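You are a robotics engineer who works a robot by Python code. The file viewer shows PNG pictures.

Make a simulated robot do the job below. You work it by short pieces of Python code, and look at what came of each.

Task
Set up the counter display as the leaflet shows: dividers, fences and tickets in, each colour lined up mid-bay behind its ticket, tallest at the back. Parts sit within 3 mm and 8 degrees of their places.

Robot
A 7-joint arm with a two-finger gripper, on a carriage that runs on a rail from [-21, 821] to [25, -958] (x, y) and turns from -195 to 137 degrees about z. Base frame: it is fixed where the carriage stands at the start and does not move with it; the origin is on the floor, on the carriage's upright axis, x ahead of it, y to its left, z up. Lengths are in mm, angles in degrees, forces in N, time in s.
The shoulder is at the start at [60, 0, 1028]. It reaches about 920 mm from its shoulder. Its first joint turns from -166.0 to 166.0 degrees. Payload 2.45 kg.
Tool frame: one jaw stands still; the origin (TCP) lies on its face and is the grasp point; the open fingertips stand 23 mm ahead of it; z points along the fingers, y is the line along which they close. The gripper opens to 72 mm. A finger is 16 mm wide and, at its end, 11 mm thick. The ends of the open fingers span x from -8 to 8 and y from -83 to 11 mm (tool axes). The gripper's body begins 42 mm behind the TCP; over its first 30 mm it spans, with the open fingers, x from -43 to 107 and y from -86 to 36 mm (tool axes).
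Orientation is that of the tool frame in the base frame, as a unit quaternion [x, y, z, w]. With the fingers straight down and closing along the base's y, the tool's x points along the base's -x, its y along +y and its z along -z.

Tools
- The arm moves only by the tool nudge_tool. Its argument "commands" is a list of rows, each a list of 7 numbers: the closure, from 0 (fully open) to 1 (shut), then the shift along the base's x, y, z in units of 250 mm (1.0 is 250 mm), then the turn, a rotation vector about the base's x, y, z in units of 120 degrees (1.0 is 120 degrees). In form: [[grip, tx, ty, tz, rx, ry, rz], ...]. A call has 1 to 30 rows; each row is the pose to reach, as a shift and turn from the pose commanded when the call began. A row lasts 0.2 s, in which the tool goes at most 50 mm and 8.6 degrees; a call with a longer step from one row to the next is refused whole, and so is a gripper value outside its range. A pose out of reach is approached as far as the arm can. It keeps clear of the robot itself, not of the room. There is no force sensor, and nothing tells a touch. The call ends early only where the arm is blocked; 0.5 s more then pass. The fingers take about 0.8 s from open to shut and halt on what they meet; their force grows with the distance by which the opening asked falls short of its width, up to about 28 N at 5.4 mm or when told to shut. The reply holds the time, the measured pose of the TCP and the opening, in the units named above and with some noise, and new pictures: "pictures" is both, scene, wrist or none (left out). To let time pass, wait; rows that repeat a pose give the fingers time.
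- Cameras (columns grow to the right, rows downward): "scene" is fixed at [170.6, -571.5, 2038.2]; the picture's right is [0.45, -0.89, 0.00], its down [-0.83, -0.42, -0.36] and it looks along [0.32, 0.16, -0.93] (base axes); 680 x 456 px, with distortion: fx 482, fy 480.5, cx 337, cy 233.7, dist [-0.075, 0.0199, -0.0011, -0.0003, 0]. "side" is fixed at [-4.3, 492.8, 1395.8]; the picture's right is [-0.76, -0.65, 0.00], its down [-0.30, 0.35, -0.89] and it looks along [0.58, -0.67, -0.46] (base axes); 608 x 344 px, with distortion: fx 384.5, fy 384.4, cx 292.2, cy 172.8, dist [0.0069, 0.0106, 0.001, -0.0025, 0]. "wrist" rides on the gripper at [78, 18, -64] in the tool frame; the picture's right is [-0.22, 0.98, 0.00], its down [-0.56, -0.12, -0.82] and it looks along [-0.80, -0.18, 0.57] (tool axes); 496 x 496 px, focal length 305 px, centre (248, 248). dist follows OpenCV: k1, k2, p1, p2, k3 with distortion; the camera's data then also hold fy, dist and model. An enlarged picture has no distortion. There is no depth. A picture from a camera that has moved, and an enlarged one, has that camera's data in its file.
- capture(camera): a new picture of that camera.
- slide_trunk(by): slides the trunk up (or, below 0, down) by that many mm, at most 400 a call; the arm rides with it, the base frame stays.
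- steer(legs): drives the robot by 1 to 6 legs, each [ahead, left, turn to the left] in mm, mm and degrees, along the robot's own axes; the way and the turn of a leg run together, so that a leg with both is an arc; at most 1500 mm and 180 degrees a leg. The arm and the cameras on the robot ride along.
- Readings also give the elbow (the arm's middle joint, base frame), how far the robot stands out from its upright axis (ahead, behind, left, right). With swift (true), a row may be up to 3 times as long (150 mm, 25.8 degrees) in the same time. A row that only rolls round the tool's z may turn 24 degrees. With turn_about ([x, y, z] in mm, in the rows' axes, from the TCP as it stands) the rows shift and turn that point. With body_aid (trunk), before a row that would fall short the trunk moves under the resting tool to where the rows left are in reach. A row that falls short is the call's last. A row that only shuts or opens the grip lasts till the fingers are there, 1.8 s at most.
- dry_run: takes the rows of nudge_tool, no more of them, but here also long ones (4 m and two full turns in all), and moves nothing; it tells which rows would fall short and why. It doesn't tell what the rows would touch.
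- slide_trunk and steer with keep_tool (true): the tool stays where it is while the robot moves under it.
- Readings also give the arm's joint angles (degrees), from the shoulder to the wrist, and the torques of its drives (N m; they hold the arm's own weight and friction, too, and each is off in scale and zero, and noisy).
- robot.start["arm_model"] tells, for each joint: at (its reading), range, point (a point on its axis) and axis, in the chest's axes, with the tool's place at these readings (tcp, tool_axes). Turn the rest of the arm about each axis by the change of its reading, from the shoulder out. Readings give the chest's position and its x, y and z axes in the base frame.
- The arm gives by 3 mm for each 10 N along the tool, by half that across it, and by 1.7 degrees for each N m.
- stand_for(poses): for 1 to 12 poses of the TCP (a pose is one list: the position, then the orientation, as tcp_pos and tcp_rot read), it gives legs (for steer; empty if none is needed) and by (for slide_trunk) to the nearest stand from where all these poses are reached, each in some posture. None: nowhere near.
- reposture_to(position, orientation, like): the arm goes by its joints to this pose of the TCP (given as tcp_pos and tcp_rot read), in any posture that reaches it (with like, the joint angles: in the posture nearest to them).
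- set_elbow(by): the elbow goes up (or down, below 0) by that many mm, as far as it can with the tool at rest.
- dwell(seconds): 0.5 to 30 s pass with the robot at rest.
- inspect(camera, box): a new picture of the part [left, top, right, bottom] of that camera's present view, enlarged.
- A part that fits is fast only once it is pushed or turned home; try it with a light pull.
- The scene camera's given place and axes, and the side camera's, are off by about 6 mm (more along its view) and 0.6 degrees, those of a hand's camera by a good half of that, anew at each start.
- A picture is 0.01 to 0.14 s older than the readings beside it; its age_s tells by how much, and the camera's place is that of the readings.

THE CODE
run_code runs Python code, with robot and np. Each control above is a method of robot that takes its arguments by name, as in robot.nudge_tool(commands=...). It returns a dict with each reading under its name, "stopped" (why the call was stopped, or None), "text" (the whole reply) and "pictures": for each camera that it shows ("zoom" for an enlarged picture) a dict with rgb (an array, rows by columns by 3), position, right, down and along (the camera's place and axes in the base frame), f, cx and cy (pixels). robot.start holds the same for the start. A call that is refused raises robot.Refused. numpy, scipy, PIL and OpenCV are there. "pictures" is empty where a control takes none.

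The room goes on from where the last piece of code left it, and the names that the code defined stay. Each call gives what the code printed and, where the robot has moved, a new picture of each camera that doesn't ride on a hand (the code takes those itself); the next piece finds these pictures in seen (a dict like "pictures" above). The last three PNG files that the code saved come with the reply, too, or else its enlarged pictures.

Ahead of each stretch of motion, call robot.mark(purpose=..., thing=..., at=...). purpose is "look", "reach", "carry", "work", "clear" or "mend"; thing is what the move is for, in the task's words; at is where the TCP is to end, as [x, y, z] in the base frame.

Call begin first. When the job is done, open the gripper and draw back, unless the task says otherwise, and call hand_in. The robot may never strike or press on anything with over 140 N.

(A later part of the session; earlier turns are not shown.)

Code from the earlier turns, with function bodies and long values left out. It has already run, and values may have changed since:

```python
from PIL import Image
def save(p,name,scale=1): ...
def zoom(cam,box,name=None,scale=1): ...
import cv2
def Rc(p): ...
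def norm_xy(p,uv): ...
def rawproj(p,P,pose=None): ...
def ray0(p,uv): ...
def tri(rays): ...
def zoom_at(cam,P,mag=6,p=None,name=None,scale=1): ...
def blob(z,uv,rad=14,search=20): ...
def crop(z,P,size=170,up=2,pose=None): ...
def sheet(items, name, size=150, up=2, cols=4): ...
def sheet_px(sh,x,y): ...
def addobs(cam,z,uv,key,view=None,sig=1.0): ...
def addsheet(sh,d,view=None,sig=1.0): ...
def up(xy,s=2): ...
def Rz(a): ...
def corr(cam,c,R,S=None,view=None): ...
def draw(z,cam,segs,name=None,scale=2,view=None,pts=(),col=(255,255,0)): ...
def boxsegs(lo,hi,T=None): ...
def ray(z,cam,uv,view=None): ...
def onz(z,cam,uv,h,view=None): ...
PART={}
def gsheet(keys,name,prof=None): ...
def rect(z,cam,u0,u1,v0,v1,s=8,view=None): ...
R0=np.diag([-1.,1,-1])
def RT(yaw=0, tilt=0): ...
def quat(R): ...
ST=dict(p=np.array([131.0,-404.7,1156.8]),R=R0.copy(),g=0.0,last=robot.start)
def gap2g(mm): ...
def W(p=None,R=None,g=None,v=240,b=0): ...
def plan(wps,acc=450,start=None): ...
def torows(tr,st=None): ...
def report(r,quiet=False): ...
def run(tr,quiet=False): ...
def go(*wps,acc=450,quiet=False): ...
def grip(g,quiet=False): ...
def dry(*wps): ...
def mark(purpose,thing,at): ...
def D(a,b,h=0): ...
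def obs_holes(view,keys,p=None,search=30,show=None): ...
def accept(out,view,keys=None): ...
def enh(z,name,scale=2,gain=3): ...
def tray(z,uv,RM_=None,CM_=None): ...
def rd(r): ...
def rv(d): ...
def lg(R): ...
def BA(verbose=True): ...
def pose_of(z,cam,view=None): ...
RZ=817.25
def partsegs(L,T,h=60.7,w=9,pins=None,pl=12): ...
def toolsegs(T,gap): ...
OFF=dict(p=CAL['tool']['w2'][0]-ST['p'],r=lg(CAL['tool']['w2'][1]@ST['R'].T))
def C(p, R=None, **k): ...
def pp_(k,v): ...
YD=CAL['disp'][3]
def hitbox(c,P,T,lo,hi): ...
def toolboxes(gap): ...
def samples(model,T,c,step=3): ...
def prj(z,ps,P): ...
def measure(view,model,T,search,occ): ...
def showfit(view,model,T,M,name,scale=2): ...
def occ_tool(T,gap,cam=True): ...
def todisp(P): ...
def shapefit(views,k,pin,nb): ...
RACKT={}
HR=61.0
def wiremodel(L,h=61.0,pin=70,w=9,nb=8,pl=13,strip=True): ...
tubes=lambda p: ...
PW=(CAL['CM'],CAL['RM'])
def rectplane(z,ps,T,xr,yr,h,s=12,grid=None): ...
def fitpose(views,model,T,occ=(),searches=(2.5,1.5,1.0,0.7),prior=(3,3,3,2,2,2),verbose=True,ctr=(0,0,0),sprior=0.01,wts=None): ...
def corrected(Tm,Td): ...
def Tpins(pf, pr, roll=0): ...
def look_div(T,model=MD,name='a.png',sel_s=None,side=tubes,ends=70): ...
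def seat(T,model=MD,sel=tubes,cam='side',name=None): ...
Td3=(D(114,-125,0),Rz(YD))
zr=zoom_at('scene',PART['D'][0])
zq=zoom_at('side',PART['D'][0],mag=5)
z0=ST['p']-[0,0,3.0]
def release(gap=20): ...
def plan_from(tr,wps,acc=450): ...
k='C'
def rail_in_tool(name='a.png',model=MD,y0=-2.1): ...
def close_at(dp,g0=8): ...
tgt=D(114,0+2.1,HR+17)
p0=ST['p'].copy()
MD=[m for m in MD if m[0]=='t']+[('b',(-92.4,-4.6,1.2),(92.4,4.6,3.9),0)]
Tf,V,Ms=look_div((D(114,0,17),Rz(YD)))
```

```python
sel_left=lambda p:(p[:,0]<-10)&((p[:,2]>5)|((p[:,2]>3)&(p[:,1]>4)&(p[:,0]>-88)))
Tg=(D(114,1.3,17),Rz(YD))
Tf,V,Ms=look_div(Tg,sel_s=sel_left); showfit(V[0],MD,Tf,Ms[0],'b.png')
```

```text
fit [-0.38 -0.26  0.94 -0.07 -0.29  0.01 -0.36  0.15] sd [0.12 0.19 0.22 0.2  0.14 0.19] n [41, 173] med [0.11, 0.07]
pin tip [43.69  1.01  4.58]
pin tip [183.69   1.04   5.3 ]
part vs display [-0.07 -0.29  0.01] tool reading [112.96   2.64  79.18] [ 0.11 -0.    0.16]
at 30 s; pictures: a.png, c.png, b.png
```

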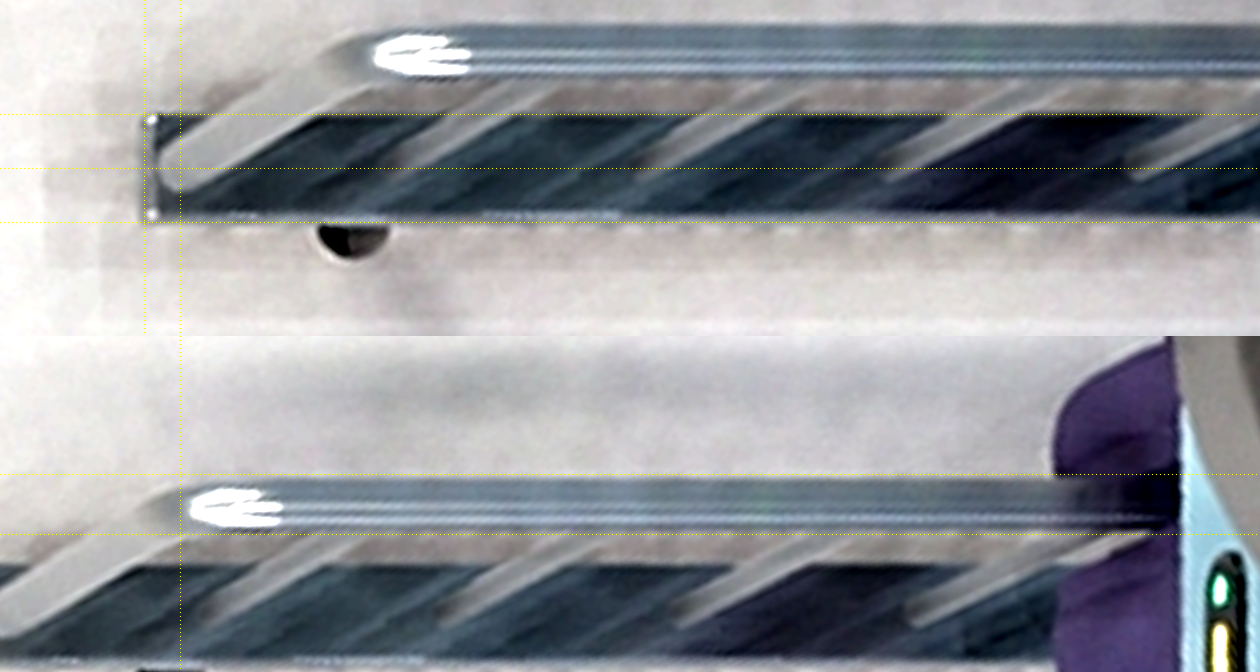

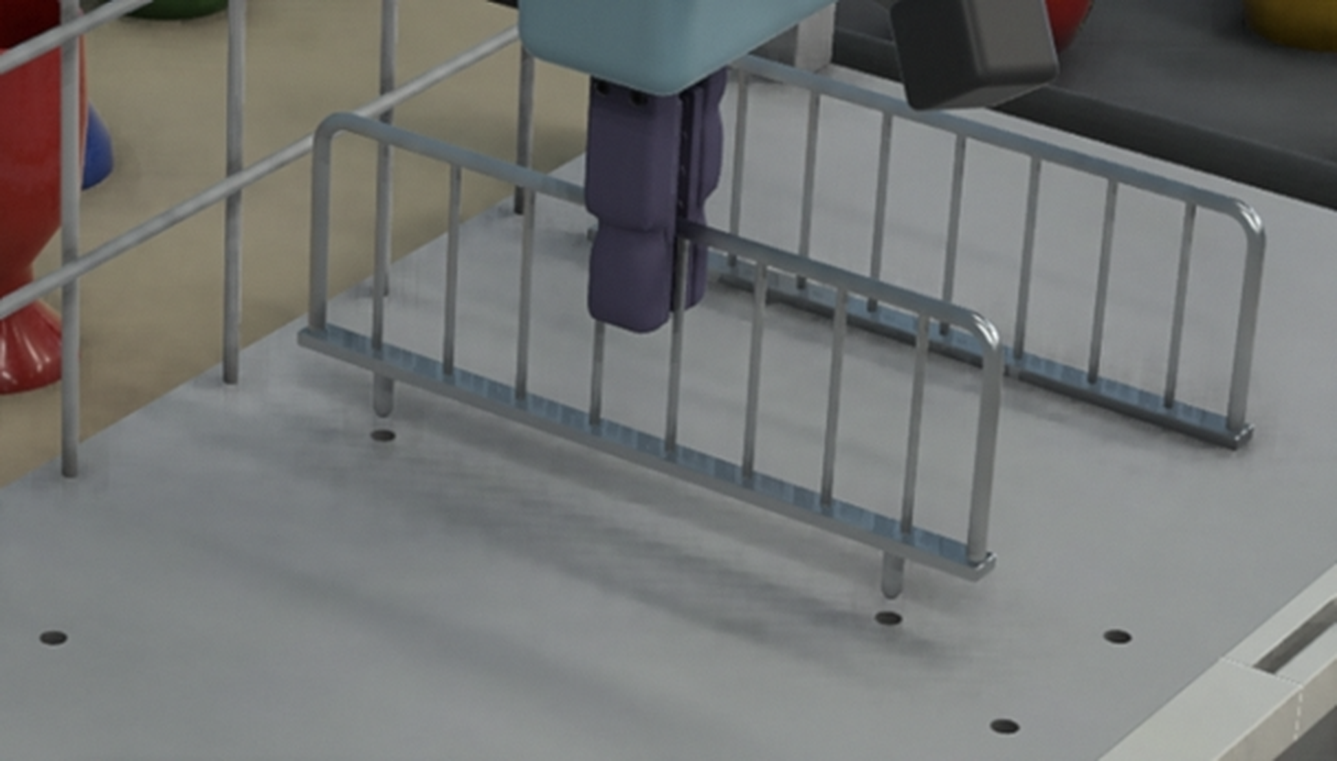

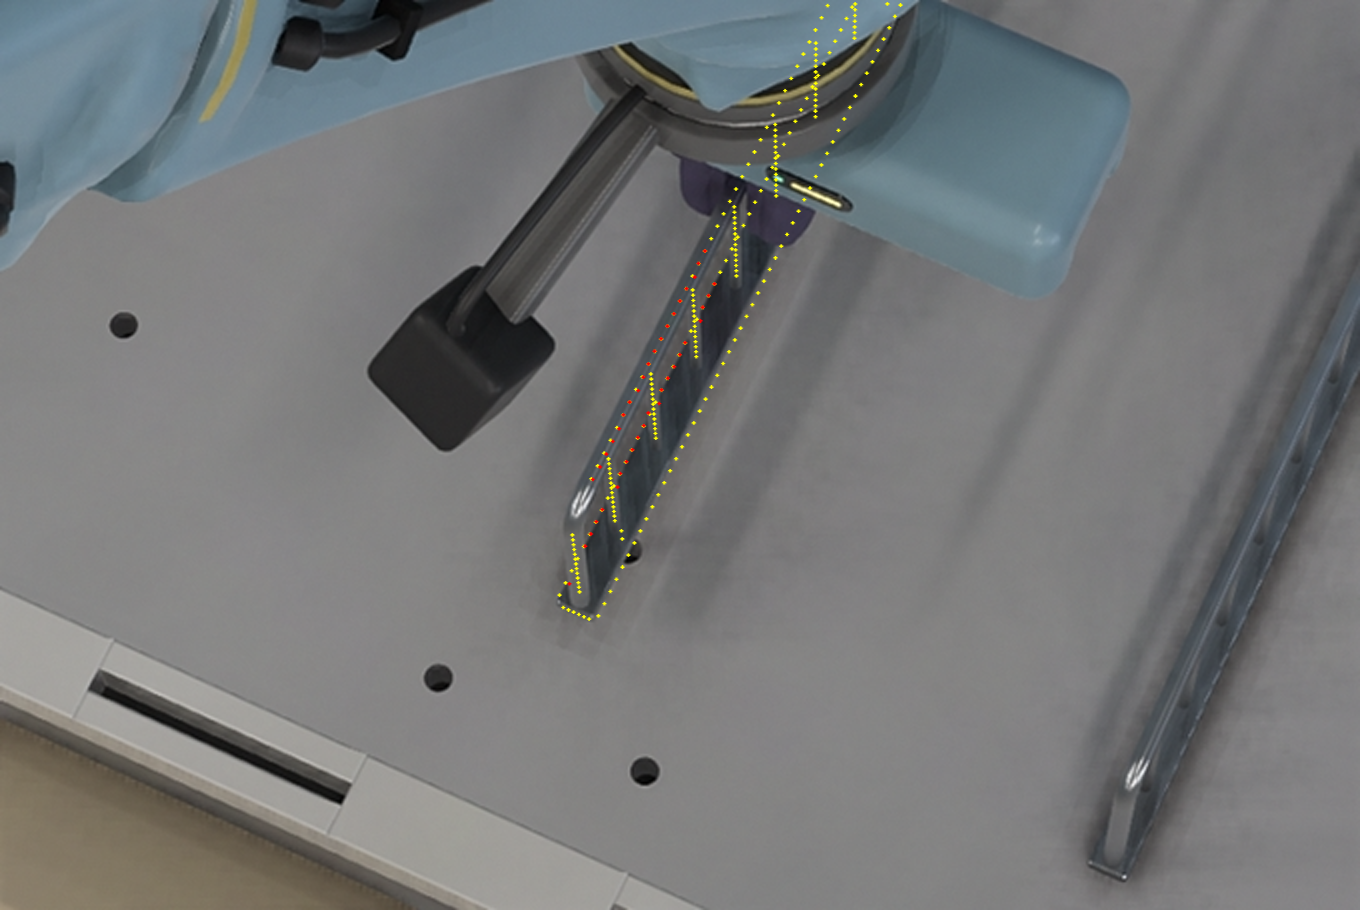

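```python
def insert(Tf,Td,thing,extra=2.0,rot=True):
    h=todisp(Tf[0])[2]
    Tm=Tf if rot else (Tf[0]+Tf[1]@[0,0,-13]+[0,0,13],Td[1])
    p,R=corrected(Tm,(Td[0]+[0,0,min(h-1.5,15)],Td[1])); pe=p-[0,0,min(h-1.5,15)+0.9+extra]
    mark('work',thing,pe); return go(W(p,R,v=15,b=0.7),W(pe,v=25))
Td2=(D(114,0,0),Rz(YD))
r=insert(Tf,Td2,'divider',rot=False); seat(Td2,name='c.png');
```

```text
t 31.1 cmd [ 564.89 -372.73  891.38] err [-0.29  0.43  2.42] rot [0.11 0.07 0.21] gap 4.7 stop None 
  q [24.4, 42.9, 3.2, 97.3, -15.5, 46.5, -33.3] tau [-0.19, -20.82, -0.05, -5.73, -0.08, -0.33, -0.1] elbow [339.2, -296.1, 1300.0]
  height [114.61   0.    -0.87] rot [0.08 0.07 0.  ] 169
at 31 s; pictures: scene, side, c.png
```

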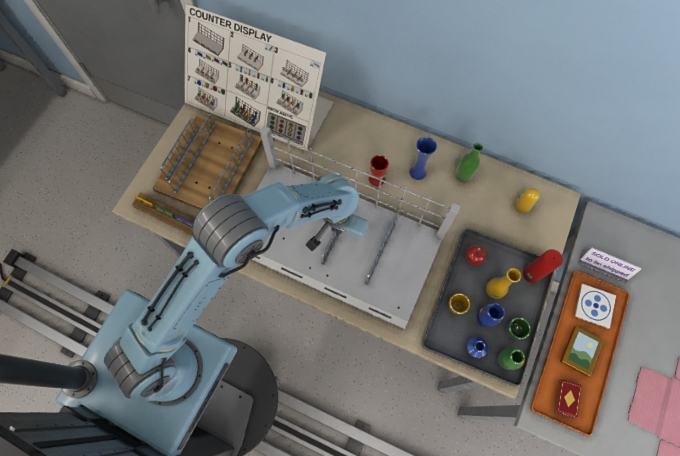

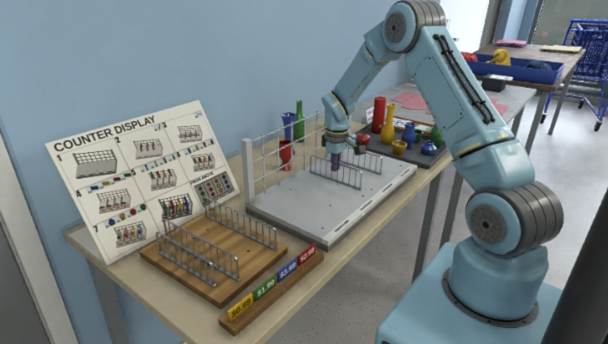

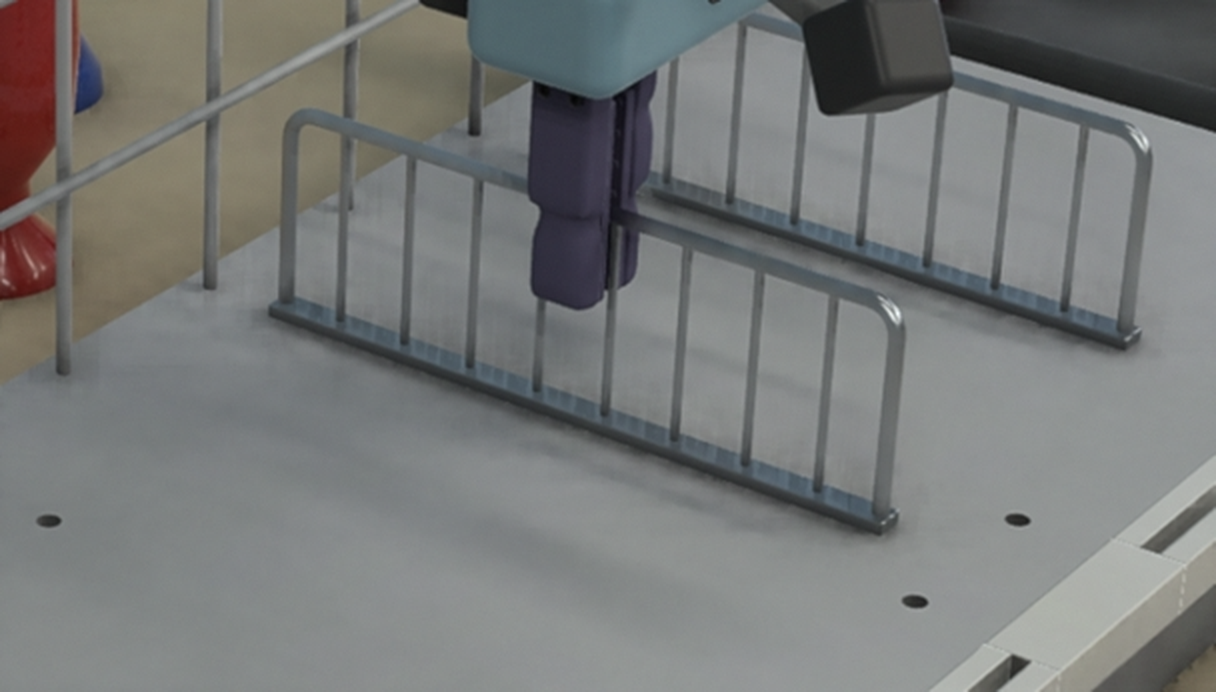

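```python
mark('clear','divider',ST['p']+[0,3,50])
r=grip(gap2g(20),quiet=True)
OFF['p']=np.array([-0.2,-0.4,-0.7]); OFF['r']=np.array([-0.08,-0.1,-0.1])
p0=ST['p'].copy(); k='A'
mark('reach','divider',pp_(k,(0,2.1,HR)))
r=go(W(p0+[0,3,10],v=60,b=4),W(p0+[0,3,65],b=25),W([578,-60,957],b=60),C(pp_(k,(0,5.5,HR+62)),RT(3.97),g=gap2g(22),b=22),C(pp_(k,(0,4.5,HR+3)),g=gap2g(17),v=110,b=2),C(pp_(k,(0,2.6,HR)),g=gap2g(12),v=30))
seat(Td2)
Tw=rail_in_tool()
```

```text
t 36.1 cmd [596.92 149.84 878.95] err [-1.32 -0.44  0.35] rot [-0.2   0.01 -0.06] gap 11.8 stop None 
  q [-29.2, 53.3, 3.1, 76.9, -18.8, 58.4, 13.5] tau [0.68, -29.06, 0.47, -6.79, -0.02, -0.01, -0.07] elbow [367.8, 2.0, 1239.3]
  height [114.69   0.    -0.94] rot [0.04 0.07 0.  ] 192
fit [ 0.1  -1.14 -0.07 -0.04  0.   -0.   -0.02] sd [0.46 0.23 0.52 0.27 0.05 0.1 ] n [47] med [0.09]
rail centre in tool [-0.1  -3.24  0.07] foot [-0.1  -3.28 61.07]
at 36 s; pictures: scene, side, a.png
```

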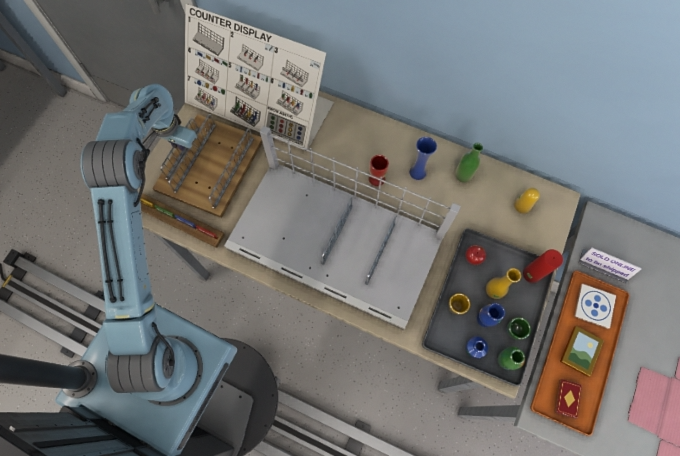

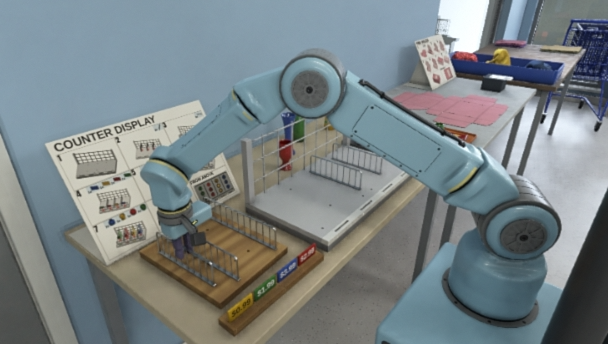

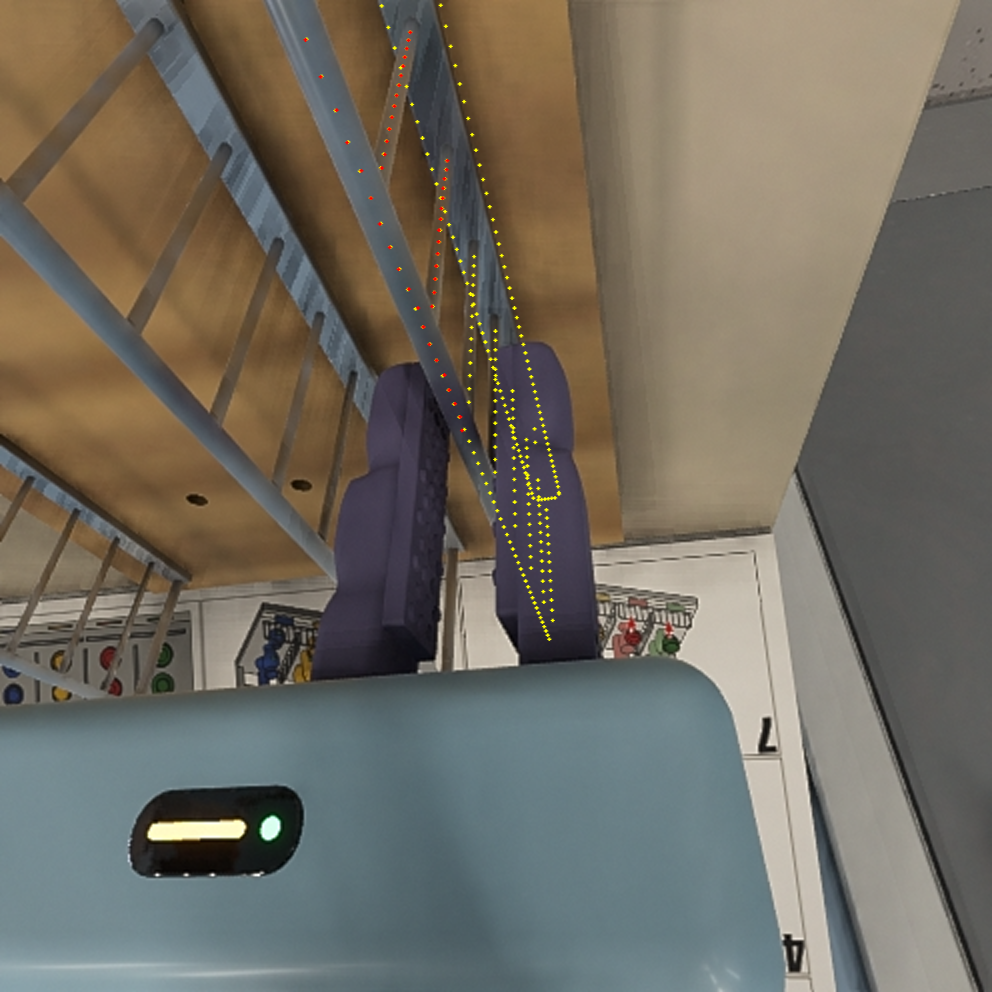

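```python
r=close_at(Rz(4)@[0.1,-1.0,0])
OFF['p']=np.array([-0.2,1.0,0.7]); OFF['r']=np.array([0.0,-0.1,0.05])
tgt=D(114,125+2.3,HR+17)
mark('carry','divider',tgt)
p0=ST['p'].copy()
r=go(W(p0+[0,0,16],v=50),W([p0[0],p0[1],984],b=22),W([538,-75,984],RT(YD),b=50),C(D(97,145,HR+70),RT(YD),b=25),C(tgt,RT(YD),v=100))
Td1=(D(114,125,0),Rz(YD))
Tf,V,Ms=look_div((D(114,125,17),Rz(YD)),sel_s=sel_left); showfit(V[0],MD,Tf,Ms[0],'b.png')
```

```text
t 37.0 cmd [597.09 148.85 878.95] err [ 0.01 -0.75  1.35] rot [-0.08 -0.1  -0.06] gap 4.2 stop None 
  q [-29.1, 53.1, 3.1, 77.1, -18.8, 58.4, 13.4] tau [-0.8, -27.64, 0.84, -7.6, 0.1, 0.12, -0.14] elbow [369.2, 2.2, 1241.0]
t 41.0 cmd [ 561.35 -247.26  911.52] err [-1.65 -1.34 -0.82] rot [0.22 0.25 0.21] gap 4.2 stop None 
  q [10.8, 37.3, 2.4, 105.4, -13.7, 43.8, -20.2] tau [0.6, -24.42, 0.06, -5.81, 0.06, -0.12, -0.02] elbow [335.7, -220.3, 1326.8]
fit [-0.32 -0.59 -2.72 -0.01  0.31  0.24 -0.35 -0.05] sd [0.11 0.16 0.24 0.17 0.15 0.2 ] n [92, 167] med [0.12, 0.03]
pin tip [ 43.61 124.12   1.66]
pin tip [183.6 124.7   0.9]
part vs display [-0.01  0.31  0.24] tool reading [112.49 125.    76.48] [0.23 0.34 0.16]
at 41 s; pictures: scene, side, a.png, c.png, b.png
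```

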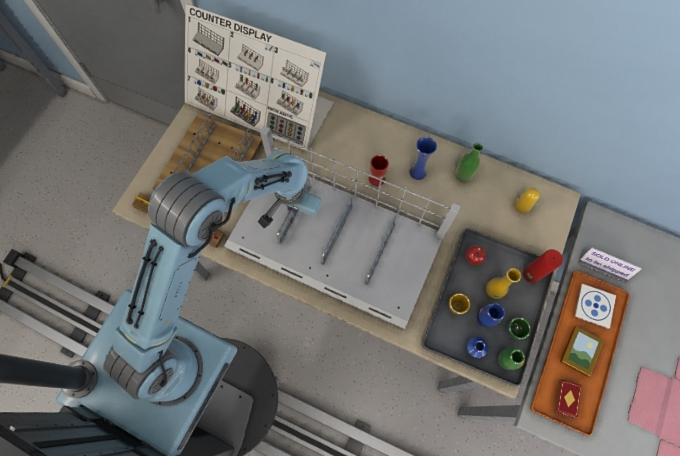

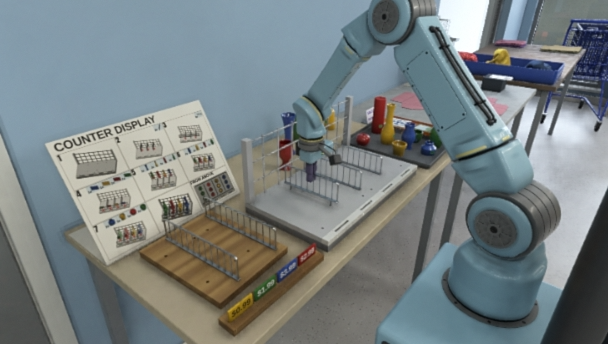

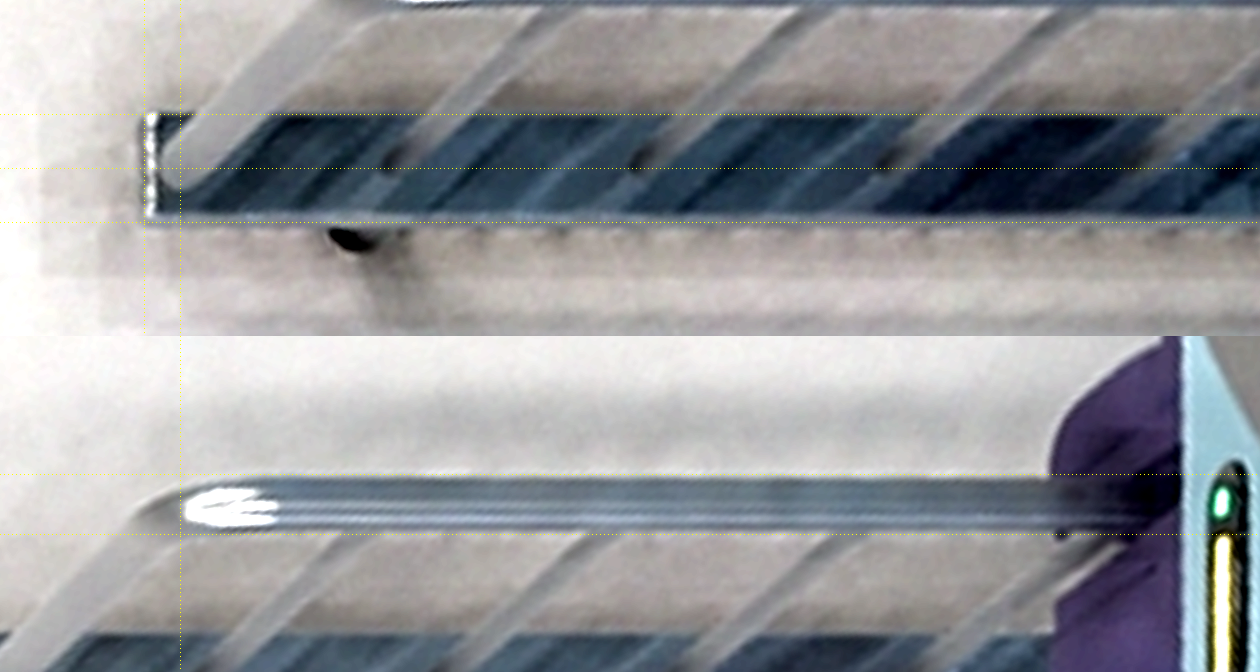

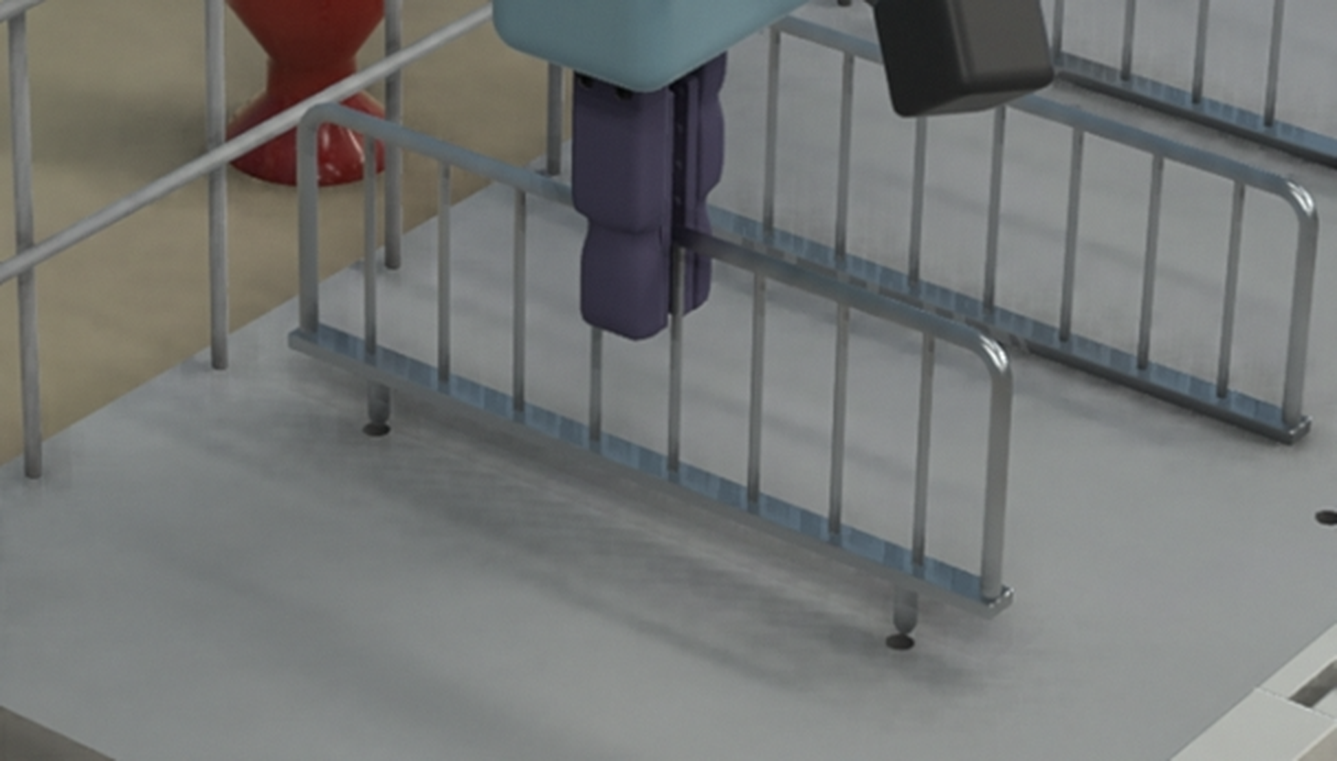

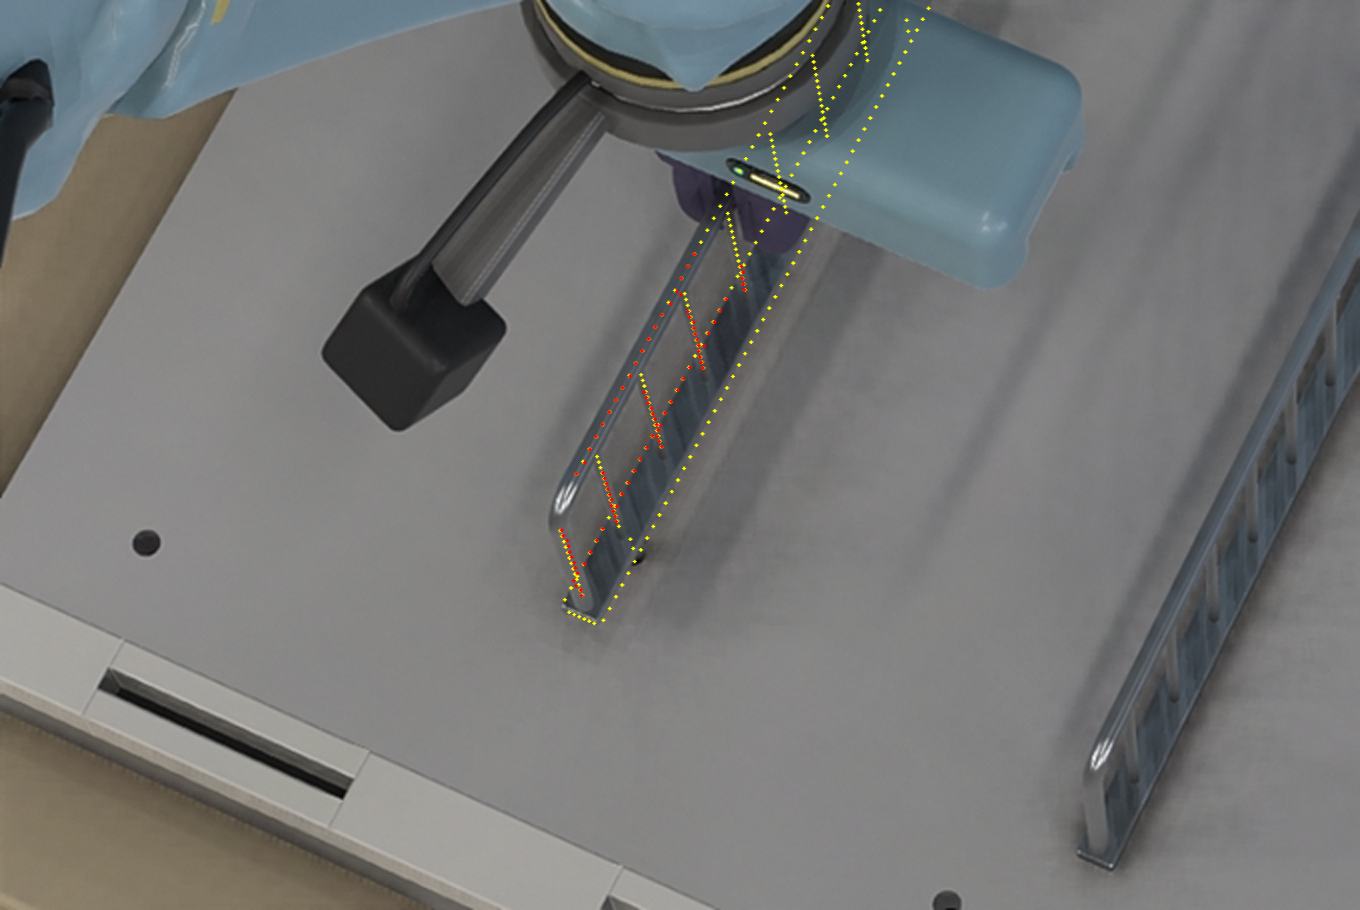

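```python
r=insert(Tf,Td1,'divider',rot=False); seat(Td1,name='c.png');
```

```text
t 42.1 cmd [ 561.73 -246.65  894.34] err [-1.03 -0.55  1.76] rot [ 0.11 -0.1   0.21] gap 4.2 stop None 
  q [10.5, 38.9, 2.2, 105.7, -13.2, 41.4, -19.1] tau [0.4, -22.34, 1.18, -6.03, 0.19, -0.32, -0.11] elbow [343.9, -218.0, 1320.1]
  height [115.28 125.    -1.37] rot [-0.02  0.08  0.  ] 167
at 42 s; pictures: scene, side, c.png
```

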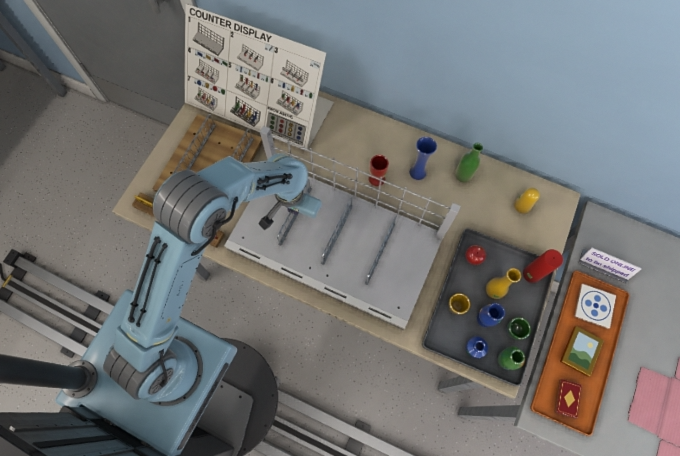

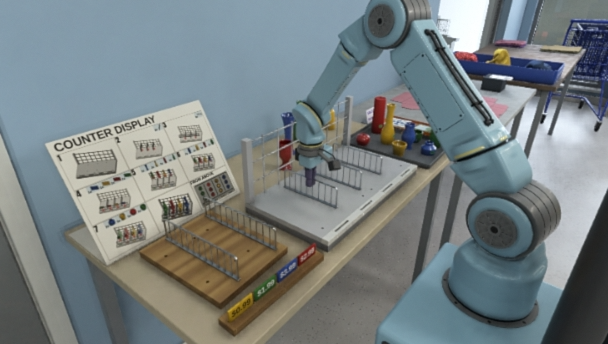

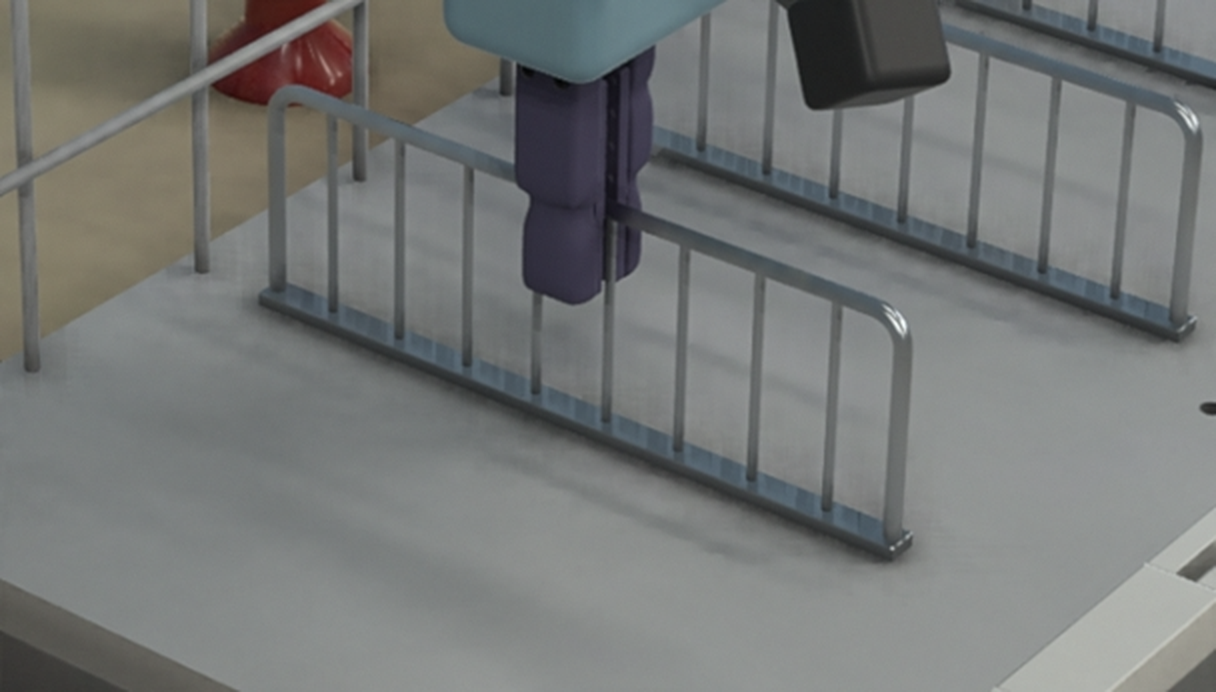

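```python
mark('clear','divider',ST['p']+[0,3,50])
r=grip(gap2g(20),quiet=True)
OFF['p']=np.array([-0.2,-0.2,-0.6]); OFF['r']=np.array([-0.08,-0.1,-0.1])
p0=ST['p'].copy(); k='E'
MF=[m for m in wiremodel(244,pin=100,nb=11) if m[0]=='t']+[('b',(-121.4,-4.6,1.2),(121.4,4.6,3.9),0)]
mark('reach','fence',pp_(k,(0,2.1,HR)))
r=go(W(p0+[0,3,10],v=60,b=4),W(p0+[0,3,62],b=25),W([580,-70,950],b=35),C(pp_(k,(0,5.5,HR+60)),RT(3.97),g=gap2g(22),b=20),C(pp_(k,(0,4.5,HR+3)),g=gap2g(17),v=110,b=2),C(pp_(k,(0,2.6,HR)),g=gap2g(12),v=30))
seat(Td1)
Tw=rail_in_tool(model=MF)
```

```text
t 45.7 cmd [608.49 -18.01 878.85] err [ 0.11  0.11 -0.85] rot [0.03 0.13 0.17] gap 11.6 stop None 
  q [-13.7, 46.7, 2.7, 92.0, -15.5, 48.5, 0.8] tau [0.39, -26.73, 0.77, -6.72, -0.09, 0.13, -0.09] elbow [374.4, -93.3, 1278.3]
  height [115.22 125.    -1.4 ] rot [-0.01 -0.05 -0.  ] 192
fit [ 1.16 -0.67 -0.12 -0.18 -0.   -0.01 -0.02] sd [0.51 0.27 0.66 0.48 0.05 0.11] n [55] med [0.12]
rail centre in tool [-1.16 -2.77  0.12] foot [-1.16 -2.96 61.12]
at 46 s; pictures: scene, side, a.png
```

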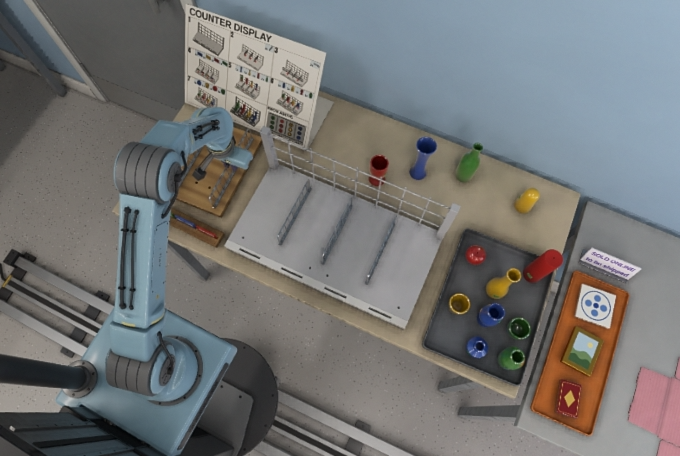

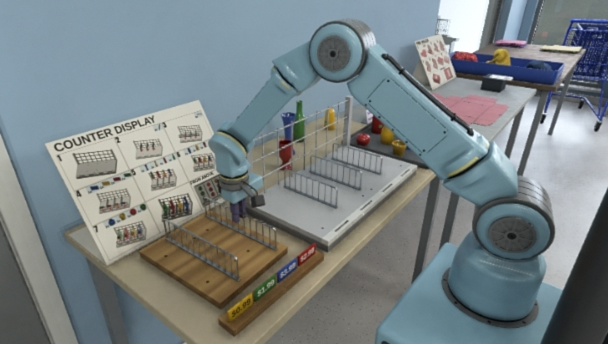

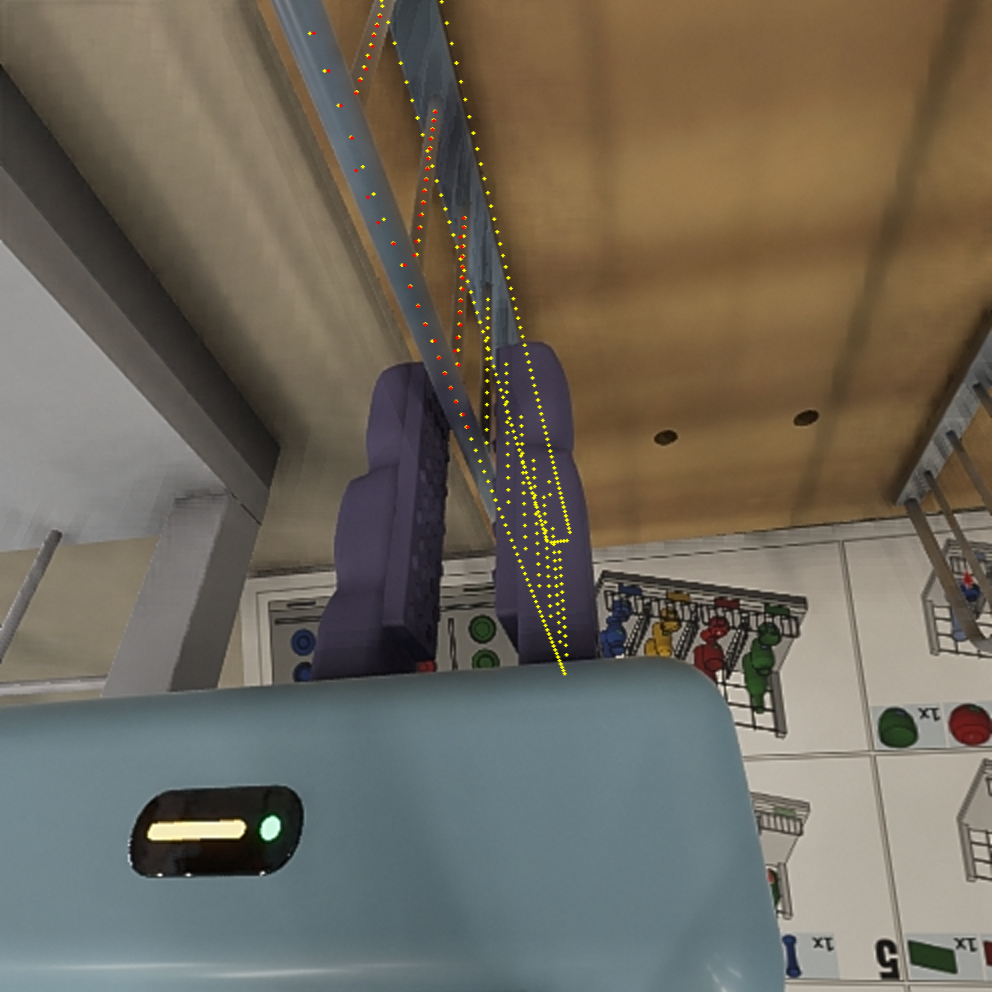

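```python
r=close_at(Rz(4)@[0.5,-0.6,0])
OFF['p']=np.array([-0.4,0.2,0.0]); OFF['r']=np.array([0.05,0.0,0.1])
tgt=D(2.2,-125,HR+18.5); RF=RT(YD-90)
mark('carry','fence',tgt)
p0=ST['p'].copy()
wps=[W(p0+[0,0,16],v=50),W([p0[0]-3,p0[1],990],b=25),W([485,-55,992],RT(-14),b=50),C(D(-10,-95,HR+92),RF,b=35),C(D(-3,-125,HR+45),RF,v=150,b=12),C(tgt,RF,v=80)]
dry(*wps)
r=go(*wps)
Tf2=(D(0,-125,0),Rz(YD-90))
def look_fence(T,sel_s=None):
    zs_=zoom_at('scene',T[0]+[0,0,10],mag=5.2); zd_=zoom_at('side',T[0]+[0,0,20],mag=6)
    V=[(zs_,pose_of(zs_,'scene'),sel_s),(zd_,pose_of(zd_,'side'),tubes)]
    Tf,Ms=fitpose(V,MF,T,occ_tool(rd(ST['last']),4.2),prior=(1,1,1,.4,.4,.25),searches=(2.2,1.5,1,.8))
    for s in(-100,100): print('pin tip',todisp(Tf[0]+Tf[1]@[s,0,-13]))
    print('part vs place',lg(Rz(90-YD)@Tf[1]), 'tool reading',todisp(rd(ST['last'])[0]),lg(Rz(90-YD)@rd(ST['last'])[1]@R0.T))
    showfit(V[0],MF,Tf,Ms[0],'b.png');showfit(V[1],MF,Tf,Ms[1],'c.png')
    a=rectplane(zs_,V[0][1],Tf,(-128,0),(-12,12),4,s=10,grid=([-122,-119],[-4.5,0,4.5])); b=rectplane(zs_,V[0][1],Tf,(0,128),(-12,12),4,s=10,grid=([119,122],[-4.5,0,4.5]))
    Image.fromarray(np.vstack([a,b])).save('a.png')
    return Tf,V,Ms
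sel_f=lambda p:(abs(p[:,1])<0.1)&(p[:,2]>5)|((p[:,2]>3)&(p[:,1]>4)&(abs(p[:,0])<117))
Tf,V,Ms=look_fence((Tf2[0]+[0,0,18.5],Tf2[1]),sel_f)
```

```text
t 46.4 cmd [609.03 -18.57 878.85] err [-0.93 -0.43 -0.15] rot [ 0.02  0.25 -0.06] gap 4.4 stop None 
  q [-13.6, 46.7, 2.7, 91.7, -15.6, 48.9, 0.6] tau [0.13, -25.83, 0.41, -6.76, 0.06, -0.04, -0.07] elbow [375.4, -91.3, 1277.8]
22 every row is in reach
t 51.2 cmd [ 456.65 -501.7   913.72] err [ 0.05 -0.5  -0.32] rot [-0.27 -0.   -0.16] gap 4.4 stop None 
  q [25.4, 39.9, -21.5, 102.9, 8.3, 47.5, 18.1] tau [0.36, -24.17, -2.59, -6.49, 0.02, -0.02, -0.03] elbow [316.7, -306.8, 1316.4]
fit [ 2.3  -0.53 -0.92  0.21 -0.73 -0.18  2.07 -0.27] sd [0.68 0.21 0.74 0.3  0.35 0.13] n [62, 173] med [0.06, 0.11]
pin tip [ -0.17 -27.48   3.31]
pin tip [  -0.8  -227.46    5.85]
part vs place [ 0.21 -0.73 -0.18] tool reading [   2.63 -125.71   79.18] [-0.   -0.32 -0.26]
at 51 s; pictures: scene, side, b.png, c.png, a.png
```

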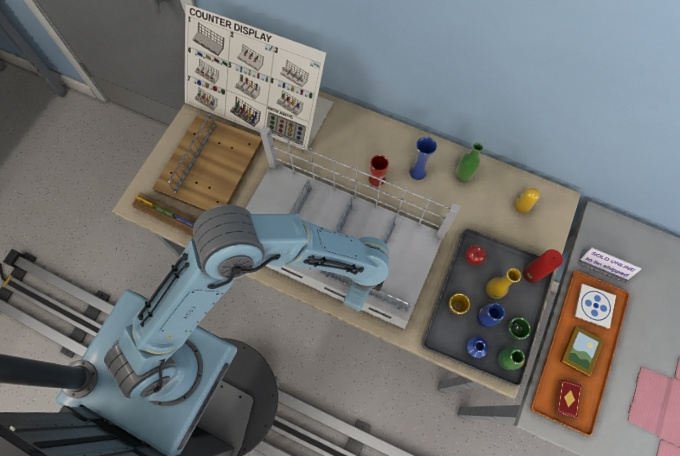

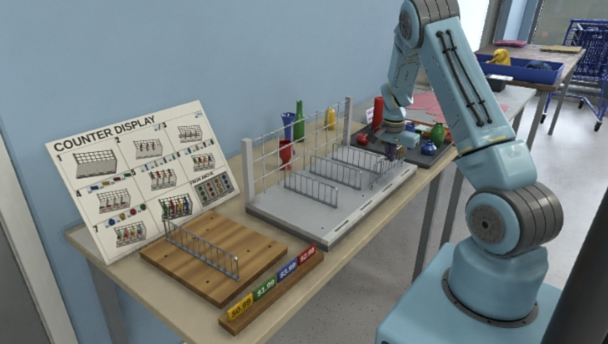

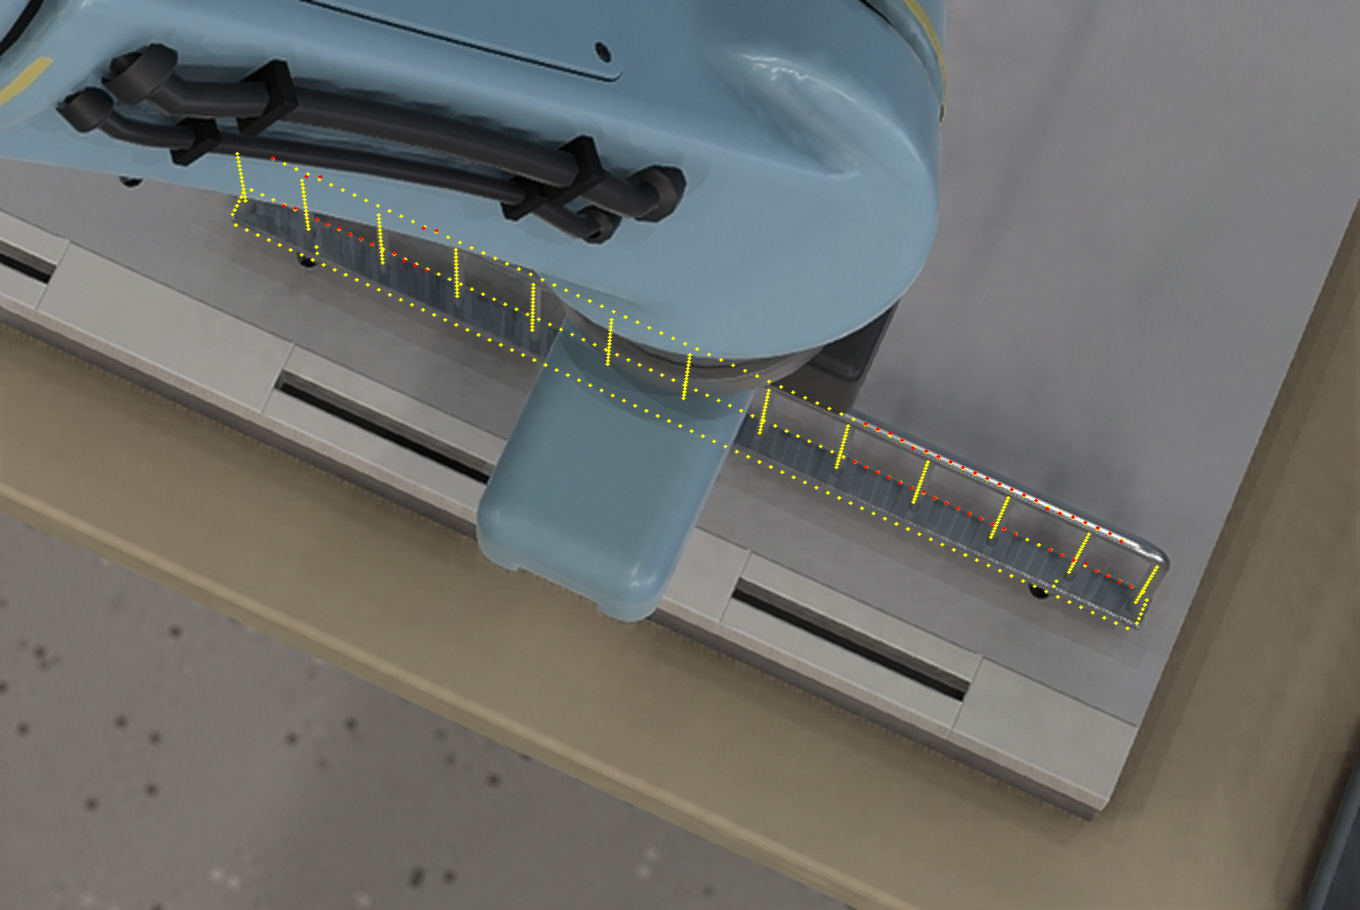

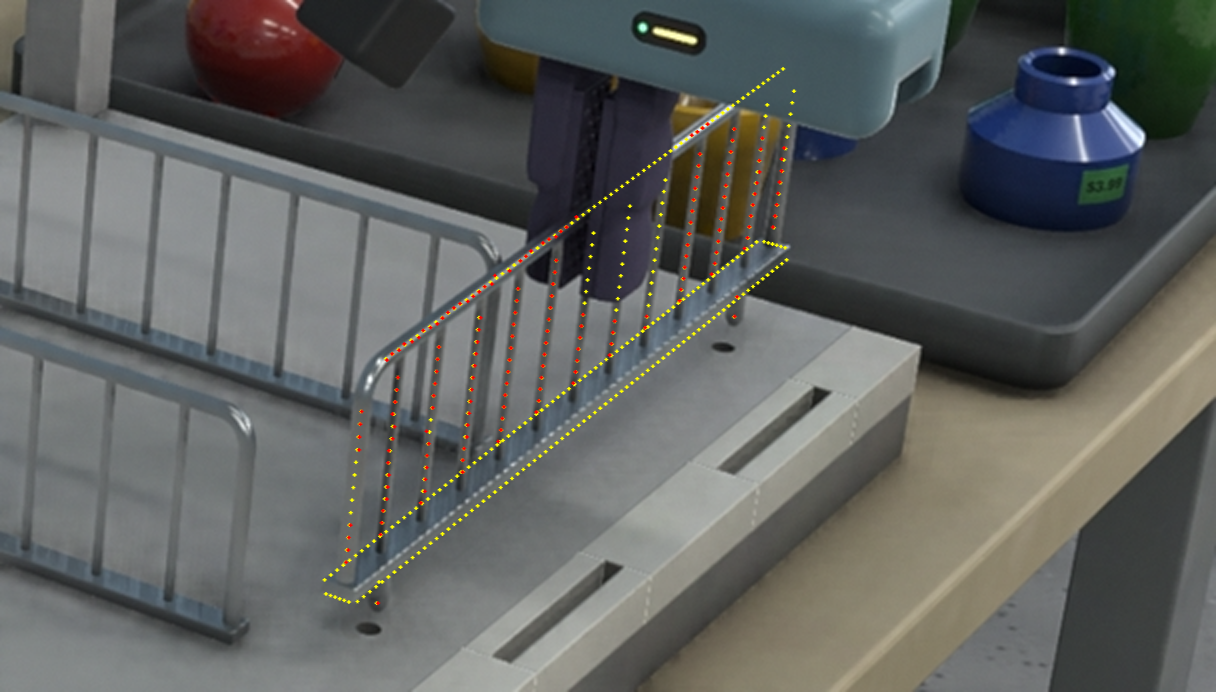

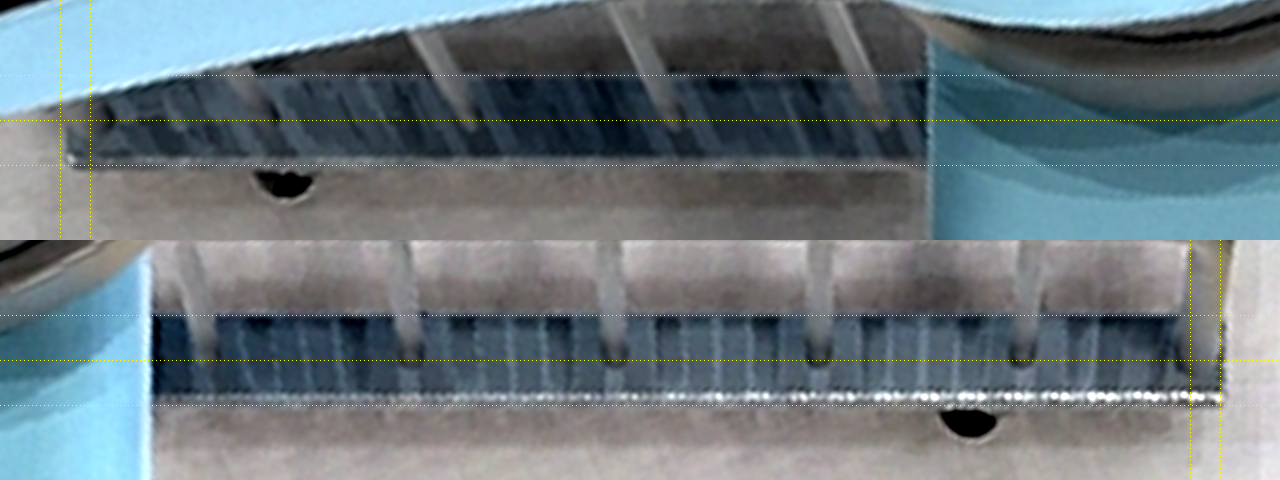

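```python
import inspect as _i
FORE=0.15
def measure(view,model,T,search,occ):
    z,ps,sel=view
    if '_im' not in z: z['_im']=cv2.GaussianBlur(np.asarray(z['rgb']).astype('float32'),(0,0),0.7)
    im=z['_im']; p,d,r=samples(model,T,ps[0]); P=p@T[1].T+T[0]; uv,dep=prj(z,ps,P); t=prj(z,ps,P+0.5*d@T[1].T)[0]-uv
    tl=np.linalg.norm(t,axis=1); t/=tl[:,None]; n=np.c_[-t[:,1],t[:,0]]; sc=z['f']/dep
    ok=(dep>20)&(uv[:,0]>6)&(uv[:,1]>6)&(uv[:,0]<im.shape[1]-7)&(uv[:,1]<im.shape[0]-7)&(tl/0.5/np.abs(sc)>FORE)
    for To,lo,hi in occ: ok&=~hitbox(ps[0],P,To,lo,hi)
    if sel is not None: ok&=sel(p)
    M=[]
    for i in np.where(ok)[0]:
        rw=r[i]*sc[i]*np.sqrt(1+(n[i]@((uv[i]-[z['cx'],z['cy']])/z['f']))**2); S_=max(search*sc[i],1.5); ts=np.arange(-S_-rw-2,S_+rw+2.01,0.25)
        pr=0
        for k in(-2,-1,0,1,2):
            xy=uv[i]+ts[:,None]*n[i]+k*t[i]
            pr=pr+cv2.remap(im,xy[None,:,0].astype('float32'),xy[None,:,1].astype('float32'),cv2.INTER_LINEAR)[0]/5
        g=np.linalg.norm(np.gradient(cv2.GaussianBlur(pr,(1,9),1.5),axis=0),axis=1)*4
        tt=np.arange(-S_,S_+.01,0.1)
        s=np.sqrt(np.interp(tt-rw,ts,g)*np.interp(tt+rw,ts,g)); j=s.argmax()
        if s[j]>3.5 and 0<j<len(tt)-1: M.append((p[i],uv[i]+tt[j]*n[i],n[i],sc[i],s[j],r[i]))
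    return M
V[0]=(V[0][0],V[0][1],lambda p:((abs(p[:,1])<0.1)&(p[:,2]>5)&(p[:,0]>30))|((p[:,2]>3)&(p[:,1]>4)&(p[:,0]<117)&(p[:,0]>-100)))
Tf,Ms=fitpose(V,MF,(Tf[0]+Tf[1]@[0.5,0,0],Tf[1]),occ_tool(rd(ST['last']),4.2),prior=(1,1,1,.4,.4,.25),searches=(1.5,1,.8),sprior=0.001)
for s in(-100,100): print('pin tip',todisp(Tf[0]+Tf[1]@[s,0,-13]))
print('part vs place',lg(Rz(90-YD)@Tf[1]))
showfit(V[1],MF,Tf,Ms[1],'c.png')
zs_=V[0][0];a=rectplane(zs_,V[0][1],Tf,(-128,0),(-12,12),4,s=10,grid=([-122,-81.33,-61],[-4.5,0,4.5])); b=rectplane(zs_,V[0][1],Tf,(0,128),(-12,12),4,s=10,grid=([61,101.67,122],[-4.5,0,4.5]))
Image.fromarray(np.vstack([a,b])).save('a.png')
```

```text
fit [-0.01  0.15 -0.42 -0.14  0.07  0.02  0.65 -1.05] sd [0.2  0.11 0.32 0.14 0.2  0.1 ] n [110, 170] med [0.05, 0.12]
pin tip [ -0.08 -27.96   3.02]
pin tip [  -0.65 -227.94    5.33]
part vs place [ 0.07 -0.66 -0.16]
at 51 s; pictures: c.png, a.png
```

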